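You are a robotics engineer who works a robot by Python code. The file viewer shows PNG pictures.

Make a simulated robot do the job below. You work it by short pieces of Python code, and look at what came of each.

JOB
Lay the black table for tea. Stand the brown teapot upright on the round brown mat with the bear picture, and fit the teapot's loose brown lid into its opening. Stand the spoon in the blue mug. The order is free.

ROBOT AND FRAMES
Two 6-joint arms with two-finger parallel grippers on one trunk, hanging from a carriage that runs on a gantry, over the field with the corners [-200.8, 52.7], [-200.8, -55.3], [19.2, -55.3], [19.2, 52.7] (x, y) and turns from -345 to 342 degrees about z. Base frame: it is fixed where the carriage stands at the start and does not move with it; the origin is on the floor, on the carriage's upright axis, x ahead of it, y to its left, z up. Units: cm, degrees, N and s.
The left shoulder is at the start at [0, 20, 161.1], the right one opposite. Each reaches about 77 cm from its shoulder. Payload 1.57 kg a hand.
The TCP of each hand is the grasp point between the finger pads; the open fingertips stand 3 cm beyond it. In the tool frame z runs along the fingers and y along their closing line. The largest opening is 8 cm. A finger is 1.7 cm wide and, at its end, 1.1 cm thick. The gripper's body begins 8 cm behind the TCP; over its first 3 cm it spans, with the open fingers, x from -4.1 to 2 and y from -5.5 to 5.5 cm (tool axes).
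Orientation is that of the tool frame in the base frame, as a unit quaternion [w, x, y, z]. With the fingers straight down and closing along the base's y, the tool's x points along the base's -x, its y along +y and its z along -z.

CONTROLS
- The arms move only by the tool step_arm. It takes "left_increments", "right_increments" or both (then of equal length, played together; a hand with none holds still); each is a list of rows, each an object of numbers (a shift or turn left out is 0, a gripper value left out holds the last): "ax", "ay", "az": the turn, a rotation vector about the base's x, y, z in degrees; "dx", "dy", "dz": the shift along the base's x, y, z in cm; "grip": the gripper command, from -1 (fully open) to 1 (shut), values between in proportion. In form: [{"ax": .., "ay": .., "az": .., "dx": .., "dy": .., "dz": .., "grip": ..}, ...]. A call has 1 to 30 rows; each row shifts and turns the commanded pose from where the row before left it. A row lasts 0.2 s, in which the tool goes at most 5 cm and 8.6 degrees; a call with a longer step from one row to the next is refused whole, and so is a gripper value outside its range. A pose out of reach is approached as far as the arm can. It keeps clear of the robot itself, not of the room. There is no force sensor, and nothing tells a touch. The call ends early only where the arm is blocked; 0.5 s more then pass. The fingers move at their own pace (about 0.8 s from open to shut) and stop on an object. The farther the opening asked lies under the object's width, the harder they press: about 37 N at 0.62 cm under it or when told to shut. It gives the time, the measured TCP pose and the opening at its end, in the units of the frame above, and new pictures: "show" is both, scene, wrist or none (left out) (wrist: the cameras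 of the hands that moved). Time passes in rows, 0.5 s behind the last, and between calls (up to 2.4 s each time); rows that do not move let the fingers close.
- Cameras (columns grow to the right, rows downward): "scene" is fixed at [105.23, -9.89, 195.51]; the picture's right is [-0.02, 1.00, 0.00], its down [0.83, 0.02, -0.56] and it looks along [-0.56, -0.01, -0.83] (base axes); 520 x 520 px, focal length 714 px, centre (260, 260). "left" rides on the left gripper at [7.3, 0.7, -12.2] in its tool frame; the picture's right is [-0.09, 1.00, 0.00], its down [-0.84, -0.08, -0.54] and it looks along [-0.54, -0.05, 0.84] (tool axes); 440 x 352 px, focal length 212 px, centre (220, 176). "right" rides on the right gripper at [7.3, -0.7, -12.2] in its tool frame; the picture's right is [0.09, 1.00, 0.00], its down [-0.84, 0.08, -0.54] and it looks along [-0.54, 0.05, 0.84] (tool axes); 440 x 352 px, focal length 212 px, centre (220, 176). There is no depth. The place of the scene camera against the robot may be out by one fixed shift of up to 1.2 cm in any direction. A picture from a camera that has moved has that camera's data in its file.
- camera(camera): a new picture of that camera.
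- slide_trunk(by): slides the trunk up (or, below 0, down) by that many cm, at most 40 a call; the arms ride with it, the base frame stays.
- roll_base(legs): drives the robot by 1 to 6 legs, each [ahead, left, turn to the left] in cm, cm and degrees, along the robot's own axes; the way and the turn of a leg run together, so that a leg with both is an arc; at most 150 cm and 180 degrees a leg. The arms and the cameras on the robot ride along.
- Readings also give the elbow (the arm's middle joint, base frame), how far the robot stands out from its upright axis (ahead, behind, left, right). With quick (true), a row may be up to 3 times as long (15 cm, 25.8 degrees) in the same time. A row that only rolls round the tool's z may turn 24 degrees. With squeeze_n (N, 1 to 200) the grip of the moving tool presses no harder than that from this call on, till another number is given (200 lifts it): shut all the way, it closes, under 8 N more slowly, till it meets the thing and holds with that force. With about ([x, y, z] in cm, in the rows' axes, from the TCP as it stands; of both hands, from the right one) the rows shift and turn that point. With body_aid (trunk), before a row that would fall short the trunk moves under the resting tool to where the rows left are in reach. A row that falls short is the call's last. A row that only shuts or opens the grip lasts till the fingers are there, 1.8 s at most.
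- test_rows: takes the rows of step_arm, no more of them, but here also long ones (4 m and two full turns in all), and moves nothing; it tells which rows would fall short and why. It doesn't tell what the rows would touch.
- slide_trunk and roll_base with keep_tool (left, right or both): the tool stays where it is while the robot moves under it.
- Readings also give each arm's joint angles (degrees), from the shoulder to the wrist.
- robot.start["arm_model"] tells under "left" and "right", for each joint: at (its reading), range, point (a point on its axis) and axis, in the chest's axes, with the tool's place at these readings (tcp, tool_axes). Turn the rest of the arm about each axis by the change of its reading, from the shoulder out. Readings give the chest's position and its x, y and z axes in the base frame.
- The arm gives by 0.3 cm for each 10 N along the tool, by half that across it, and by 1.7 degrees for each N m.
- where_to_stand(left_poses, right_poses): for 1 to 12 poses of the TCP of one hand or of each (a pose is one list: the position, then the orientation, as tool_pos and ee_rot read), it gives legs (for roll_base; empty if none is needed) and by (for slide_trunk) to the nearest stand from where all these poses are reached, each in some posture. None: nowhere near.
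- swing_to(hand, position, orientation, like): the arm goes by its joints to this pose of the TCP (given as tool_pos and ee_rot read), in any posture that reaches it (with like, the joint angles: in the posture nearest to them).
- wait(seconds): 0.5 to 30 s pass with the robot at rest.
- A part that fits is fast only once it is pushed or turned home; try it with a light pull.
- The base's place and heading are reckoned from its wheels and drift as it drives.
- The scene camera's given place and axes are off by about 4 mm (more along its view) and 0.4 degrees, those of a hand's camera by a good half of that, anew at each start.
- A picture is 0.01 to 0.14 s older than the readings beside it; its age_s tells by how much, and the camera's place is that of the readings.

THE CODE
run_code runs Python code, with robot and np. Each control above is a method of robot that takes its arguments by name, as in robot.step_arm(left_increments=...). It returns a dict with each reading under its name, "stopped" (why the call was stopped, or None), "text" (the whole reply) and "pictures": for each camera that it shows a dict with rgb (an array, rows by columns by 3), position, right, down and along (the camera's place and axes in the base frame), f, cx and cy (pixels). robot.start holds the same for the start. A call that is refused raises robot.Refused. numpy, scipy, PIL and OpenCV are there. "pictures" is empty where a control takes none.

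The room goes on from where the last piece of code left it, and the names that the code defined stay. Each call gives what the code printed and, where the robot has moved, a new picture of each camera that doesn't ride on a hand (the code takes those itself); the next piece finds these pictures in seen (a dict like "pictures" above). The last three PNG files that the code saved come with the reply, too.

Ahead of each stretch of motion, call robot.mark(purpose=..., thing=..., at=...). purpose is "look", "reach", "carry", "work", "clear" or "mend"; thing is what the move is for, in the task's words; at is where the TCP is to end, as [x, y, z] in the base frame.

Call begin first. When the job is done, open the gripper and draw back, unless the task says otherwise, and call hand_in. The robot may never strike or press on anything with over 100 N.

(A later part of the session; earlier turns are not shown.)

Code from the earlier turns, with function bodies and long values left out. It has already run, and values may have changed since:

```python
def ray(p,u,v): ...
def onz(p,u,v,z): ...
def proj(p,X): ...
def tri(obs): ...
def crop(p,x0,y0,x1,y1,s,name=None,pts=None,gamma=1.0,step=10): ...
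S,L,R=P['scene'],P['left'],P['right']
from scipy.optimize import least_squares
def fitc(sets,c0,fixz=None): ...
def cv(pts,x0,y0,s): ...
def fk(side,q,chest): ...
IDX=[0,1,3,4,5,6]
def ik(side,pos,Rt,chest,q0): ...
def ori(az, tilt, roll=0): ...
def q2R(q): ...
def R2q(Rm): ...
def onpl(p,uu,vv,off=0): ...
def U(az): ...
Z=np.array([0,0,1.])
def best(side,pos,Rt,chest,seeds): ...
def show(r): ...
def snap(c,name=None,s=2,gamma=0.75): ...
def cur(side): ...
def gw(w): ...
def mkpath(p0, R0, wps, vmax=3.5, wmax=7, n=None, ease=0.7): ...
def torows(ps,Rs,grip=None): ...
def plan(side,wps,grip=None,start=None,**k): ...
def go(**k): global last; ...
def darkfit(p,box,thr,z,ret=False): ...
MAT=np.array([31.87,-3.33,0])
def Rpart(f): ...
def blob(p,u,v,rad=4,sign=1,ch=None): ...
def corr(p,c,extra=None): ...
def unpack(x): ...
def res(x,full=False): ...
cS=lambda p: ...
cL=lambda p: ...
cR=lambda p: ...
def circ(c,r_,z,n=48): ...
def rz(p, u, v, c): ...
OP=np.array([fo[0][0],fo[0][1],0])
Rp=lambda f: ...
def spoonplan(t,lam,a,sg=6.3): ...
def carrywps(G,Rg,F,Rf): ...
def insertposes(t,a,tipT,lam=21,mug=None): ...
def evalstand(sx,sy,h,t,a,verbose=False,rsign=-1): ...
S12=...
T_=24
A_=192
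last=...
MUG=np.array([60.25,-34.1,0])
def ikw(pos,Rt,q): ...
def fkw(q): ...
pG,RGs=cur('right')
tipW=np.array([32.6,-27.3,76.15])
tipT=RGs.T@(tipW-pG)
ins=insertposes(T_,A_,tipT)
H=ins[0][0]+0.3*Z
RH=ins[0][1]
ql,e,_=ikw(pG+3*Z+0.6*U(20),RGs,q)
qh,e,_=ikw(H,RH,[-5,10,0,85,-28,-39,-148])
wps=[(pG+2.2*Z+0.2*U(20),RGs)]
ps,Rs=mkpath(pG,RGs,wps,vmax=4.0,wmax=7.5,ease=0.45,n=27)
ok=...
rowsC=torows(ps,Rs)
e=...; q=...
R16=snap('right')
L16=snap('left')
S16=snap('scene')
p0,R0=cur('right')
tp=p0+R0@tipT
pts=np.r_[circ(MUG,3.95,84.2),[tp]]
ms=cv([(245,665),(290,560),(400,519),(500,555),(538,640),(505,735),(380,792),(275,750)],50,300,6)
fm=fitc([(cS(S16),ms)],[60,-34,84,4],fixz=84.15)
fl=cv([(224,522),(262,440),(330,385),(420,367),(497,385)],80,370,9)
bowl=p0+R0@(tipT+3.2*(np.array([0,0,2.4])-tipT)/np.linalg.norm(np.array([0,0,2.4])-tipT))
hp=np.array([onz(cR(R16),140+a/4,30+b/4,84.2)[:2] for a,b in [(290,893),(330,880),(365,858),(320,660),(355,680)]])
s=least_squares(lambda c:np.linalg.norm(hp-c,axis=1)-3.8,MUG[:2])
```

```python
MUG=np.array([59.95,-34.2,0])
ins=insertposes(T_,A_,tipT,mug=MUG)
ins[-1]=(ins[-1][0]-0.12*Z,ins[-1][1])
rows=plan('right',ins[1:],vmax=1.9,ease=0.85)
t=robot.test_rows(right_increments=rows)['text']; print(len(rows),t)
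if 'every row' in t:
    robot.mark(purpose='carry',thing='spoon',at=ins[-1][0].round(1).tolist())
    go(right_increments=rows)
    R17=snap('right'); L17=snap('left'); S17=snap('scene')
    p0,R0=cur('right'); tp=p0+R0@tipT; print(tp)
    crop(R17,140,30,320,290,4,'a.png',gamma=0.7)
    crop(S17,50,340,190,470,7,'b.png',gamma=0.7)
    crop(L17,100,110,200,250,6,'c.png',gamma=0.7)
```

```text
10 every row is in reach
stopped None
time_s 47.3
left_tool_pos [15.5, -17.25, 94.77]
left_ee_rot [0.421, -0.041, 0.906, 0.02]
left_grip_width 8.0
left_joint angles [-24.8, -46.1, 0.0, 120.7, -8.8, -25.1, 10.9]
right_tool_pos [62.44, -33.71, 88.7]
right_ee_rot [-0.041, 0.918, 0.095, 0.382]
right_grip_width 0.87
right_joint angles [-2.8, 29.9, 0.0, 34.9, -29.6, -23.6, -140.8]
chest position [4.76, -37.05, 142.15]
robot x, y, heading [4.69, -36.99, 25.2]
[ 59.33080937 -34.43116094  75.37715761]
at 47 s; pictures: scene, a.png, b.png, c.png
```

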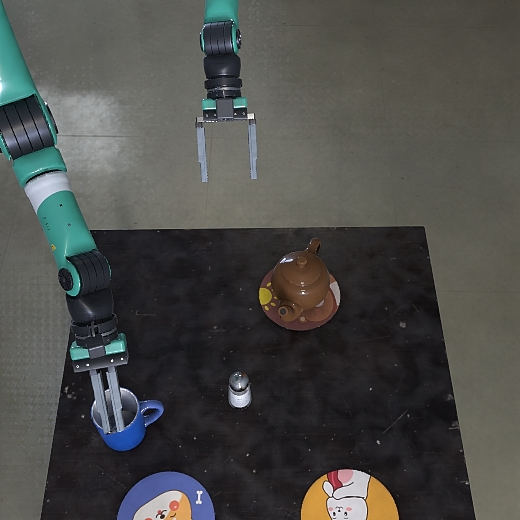

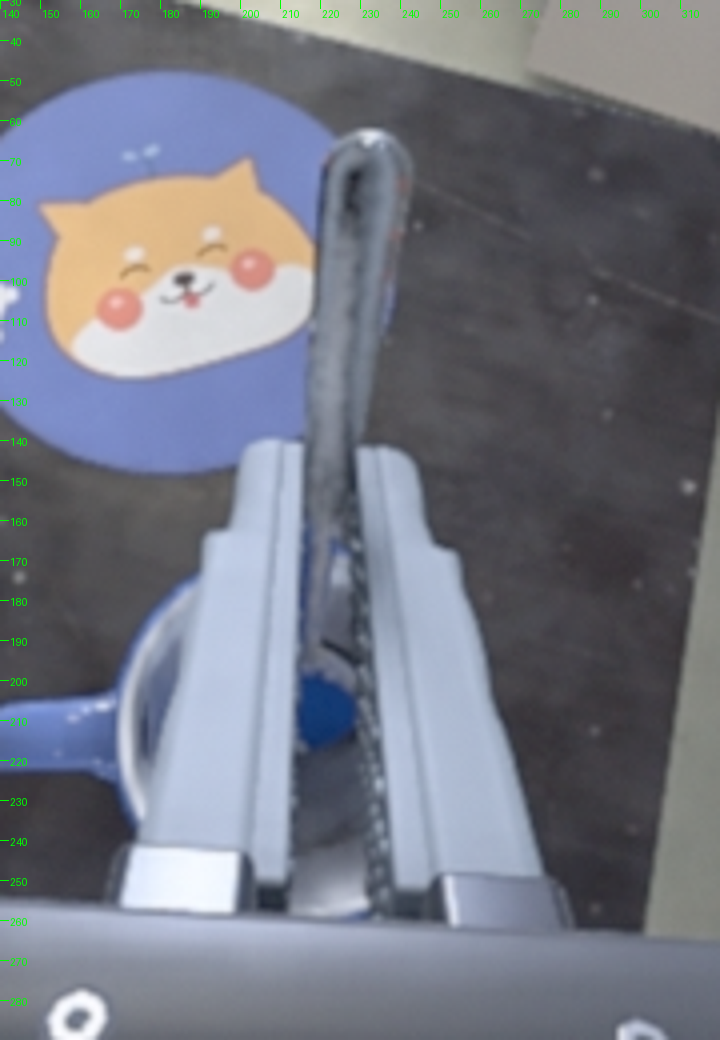

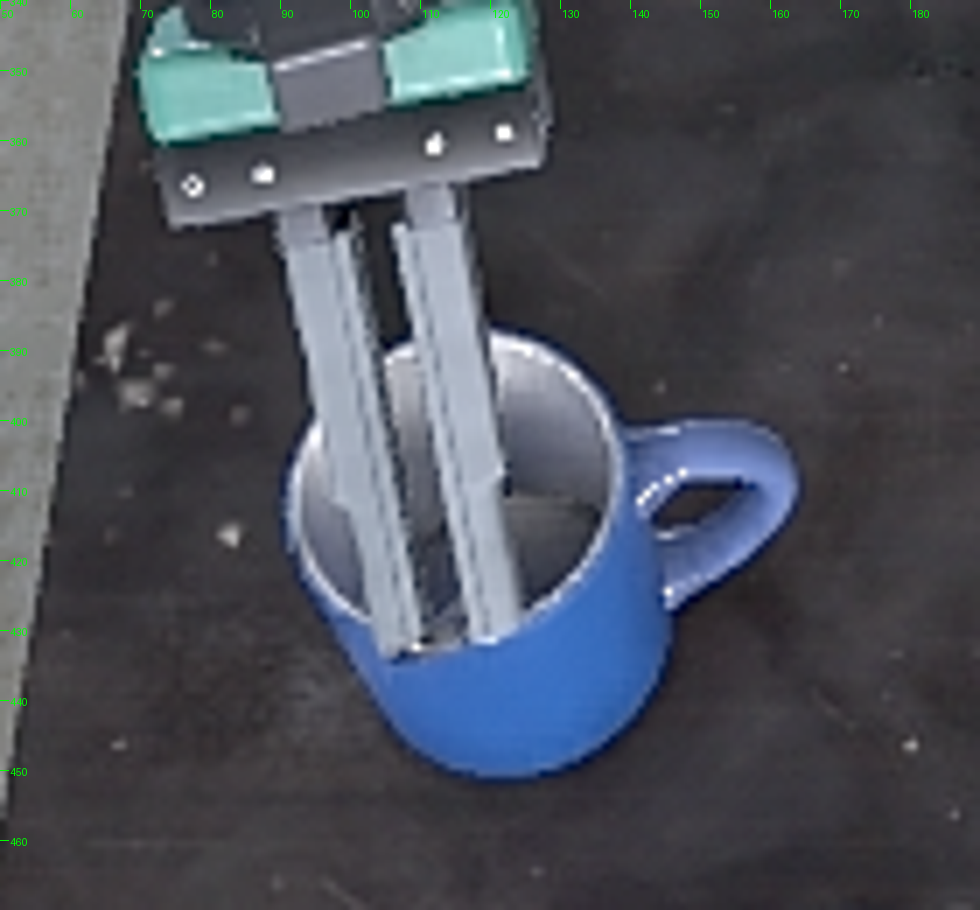

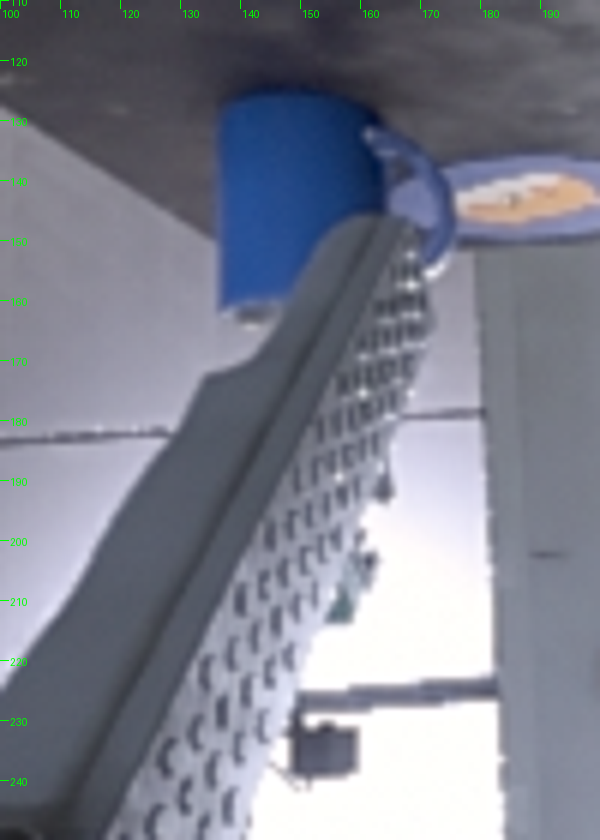

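```python
p0,R0=cur('right')
endp=p0-13*R0[:,2]-3.5*U(12); Rend=ori(A_,-53)
wps=[(p0-4*R0[:,2],R0),(endp,Rend)]
rows=[dict(grip=gw(3.2)),dict()]+plan('right',wps,vmax=3.0,grip=lambda i,n: -1.0 if i>=3 else None)
t=robot.test_rows(right_increments=rows)['text']; print(len(rows),t,endp)
q,e,m=ikw(endp,Rend,last['right_joint angles']); print(q.round(0),e)
if 'every row' in t and e<0.2:
    robot.mark(purpose='clear',thing='spoon',at=endp.round(1).tolist())
    go(right_increments=rows)
    R18=snap('right','a.png',2,0.75); L18=snap('left','c.png',2,0.7); S18=snap('scene')
    crop(S18,60,360,190,480,7,'b.png',gamma=0.7)
```

```text
10 every row is in reach [ 49.9943491  -36.36106142  97.85978922]
[ -13.   -5.    0.  103.  -27.  -51. -146.] 4.794361745148693e-12
stopped None
time_s 50.5
left_tool_pos [15.48, -17.26, 94.77]
left_ee_rot [0.42, -0.042, 0.906, 0.021]
left_grip_width 8.0
left_joint angles [-24.9, -46.1, 0.0, 120.7, -8.8, -25.1, 10.9]
right_tool_pos [49.91, -36.44, 97.77]
right_ee_rot [-0.043, 0.891, 0.095, 0.442]
right_grip_width 7.99
right_joint angles [-12.6, -5.5, 0.0, 102.9, -26.9, -51.0, -146.2]
chest position [4.74, -37.05, 142.14]
robot x, y, heading [4.69, -36.99, 25.2]
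at 51 s; pictures: scene, a.png, c.png, b.png
```

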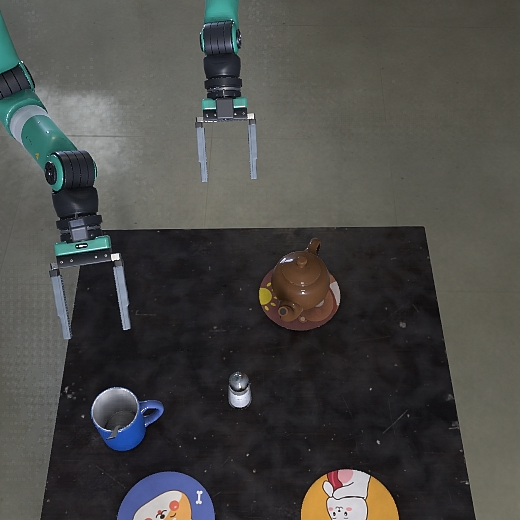

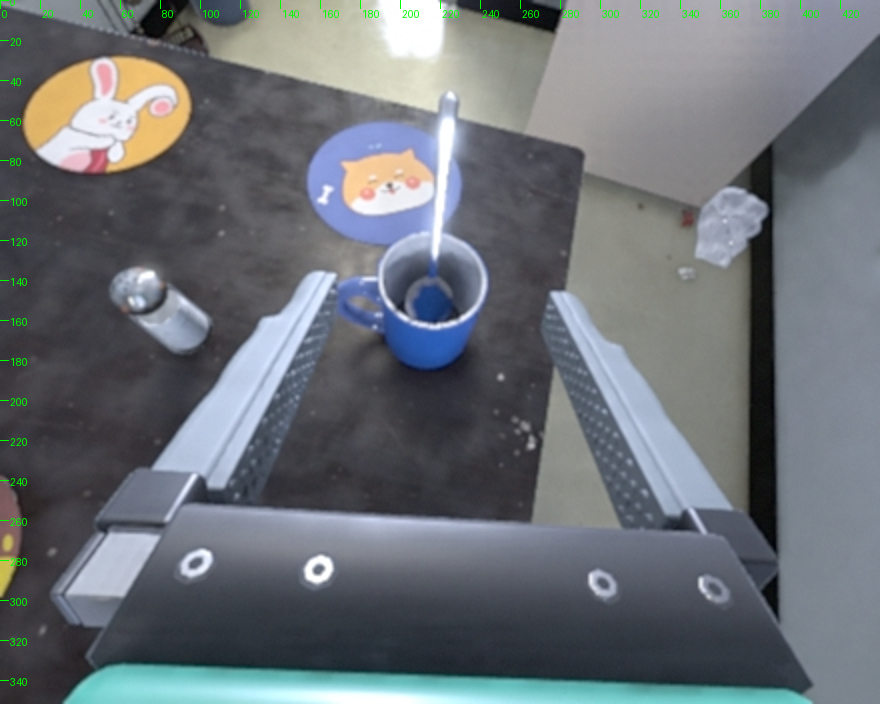

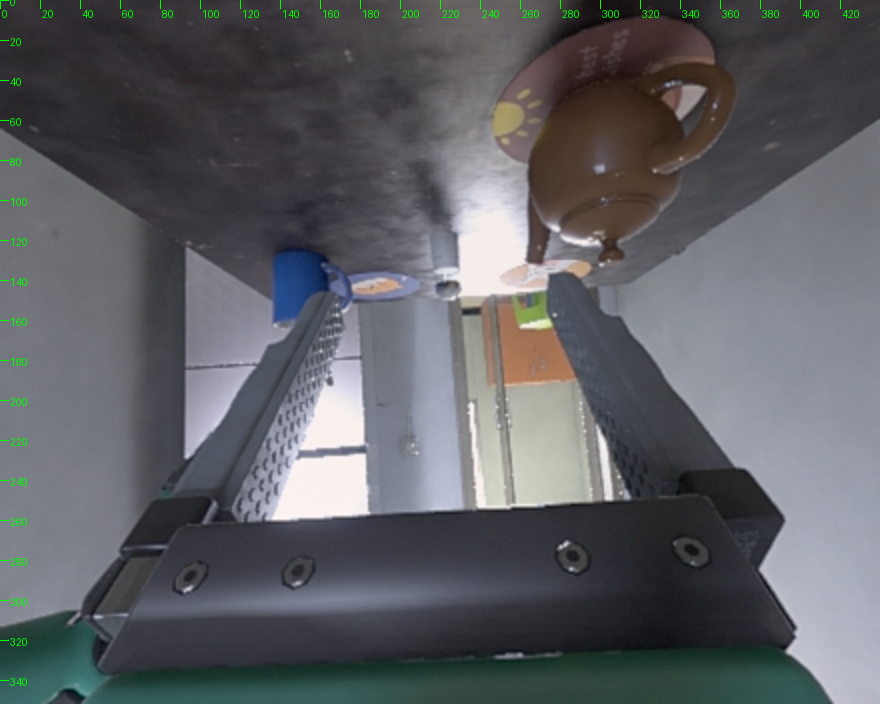

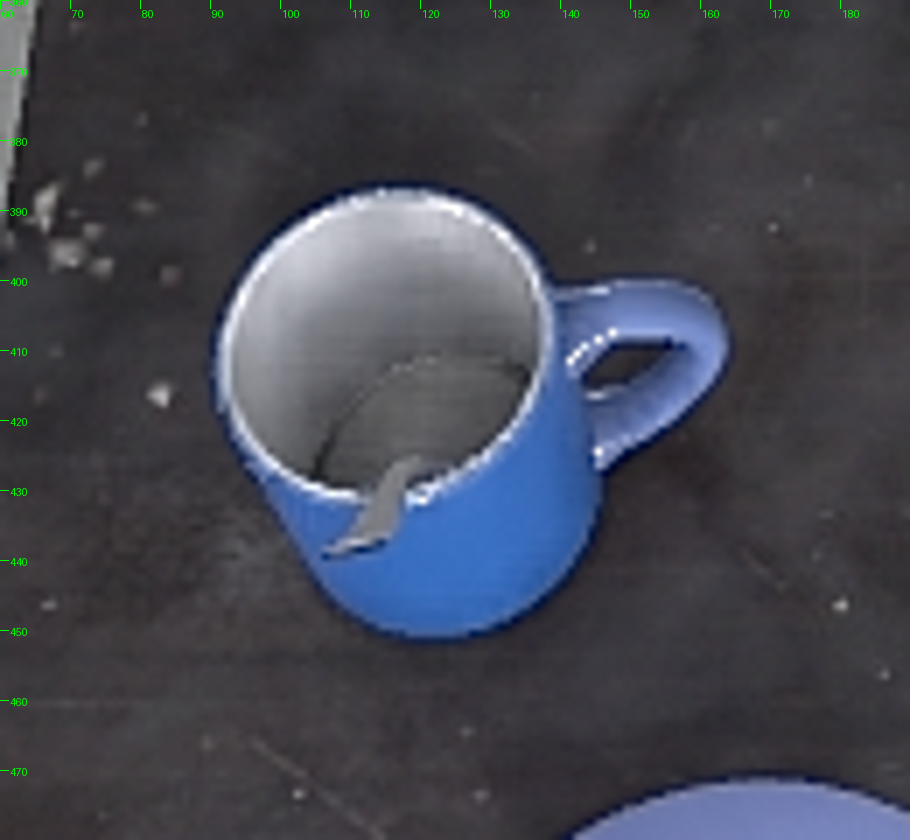

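```python
print('knob top',tri([(cS(S12),255+425/9,230+272/9),(cL(L18),240+458/7,900/7)]),'opening',OP.round(2),'mat',MAT.round(2))
e_=tri([(cS(S18),60+352/7,360+548/7),(cR(R18),224.5,46.5)]); print('spoon end',e_,'lean',np.degrees(np.arctan2(np.linalg.norm((e_[0]-tp)[:2]),e_[0][2]-75.2)).round(0))
Sf=snap('scene')
d=np.abs(Sf['rgb'].astype(int)-S['rgb']).mean(2)
for n,(x0,y0,x1,y1) in {'salt':(222,365,258,412),'blue mat':(115,468,218,520),'yellow mat':(298,466,402,520),'mug handle':(140,395,168,428)}.items(): print(n,d[y0:y1,x0:x1].mean().round(1))
print('teapot since lid',np.abs(Sf['rgb'].astype(int)-S12['rgb']).mean(2)[235:335,255:345].mean().round(1))
crop(Sf,40,215,480,520,2,'a.png',gamma=0.75,step=40)
```

```text
knob top (array([31.7 , -3.29, 86.81]), [0.0, 0.0]) opening [31.83 -3.25  0.  ] mat [31.87 -3.33  0.  ]
spoon end (array([ 67.91, -32.62,  92.02]), [0.11, 0.11]) lean 28.0
salt 2.1
blue mat 1.6
yellow mat 1.7
mug handle 1.8
teapot since lid 1.1
at 51 s; pictures: a.png
```

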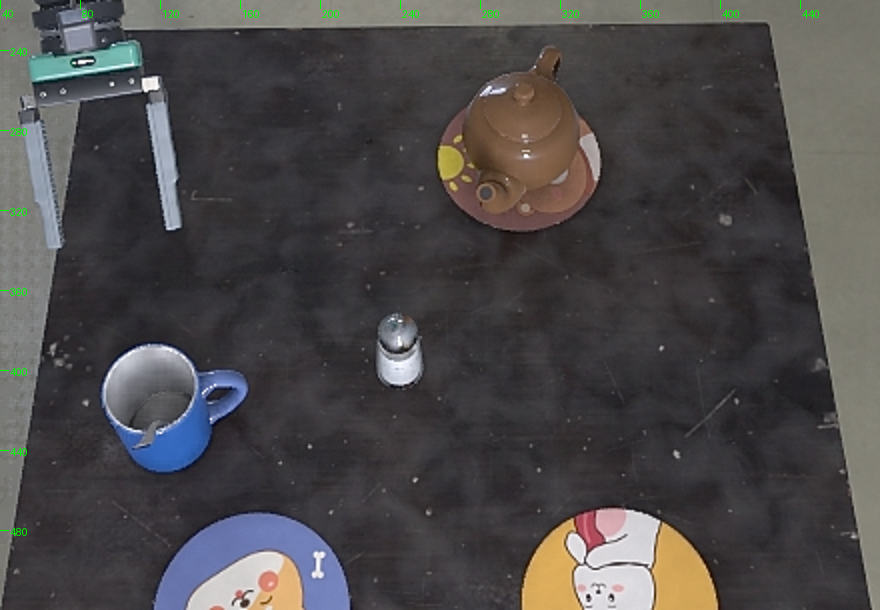

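Request:
hand_in()

```text
Handed in.
```

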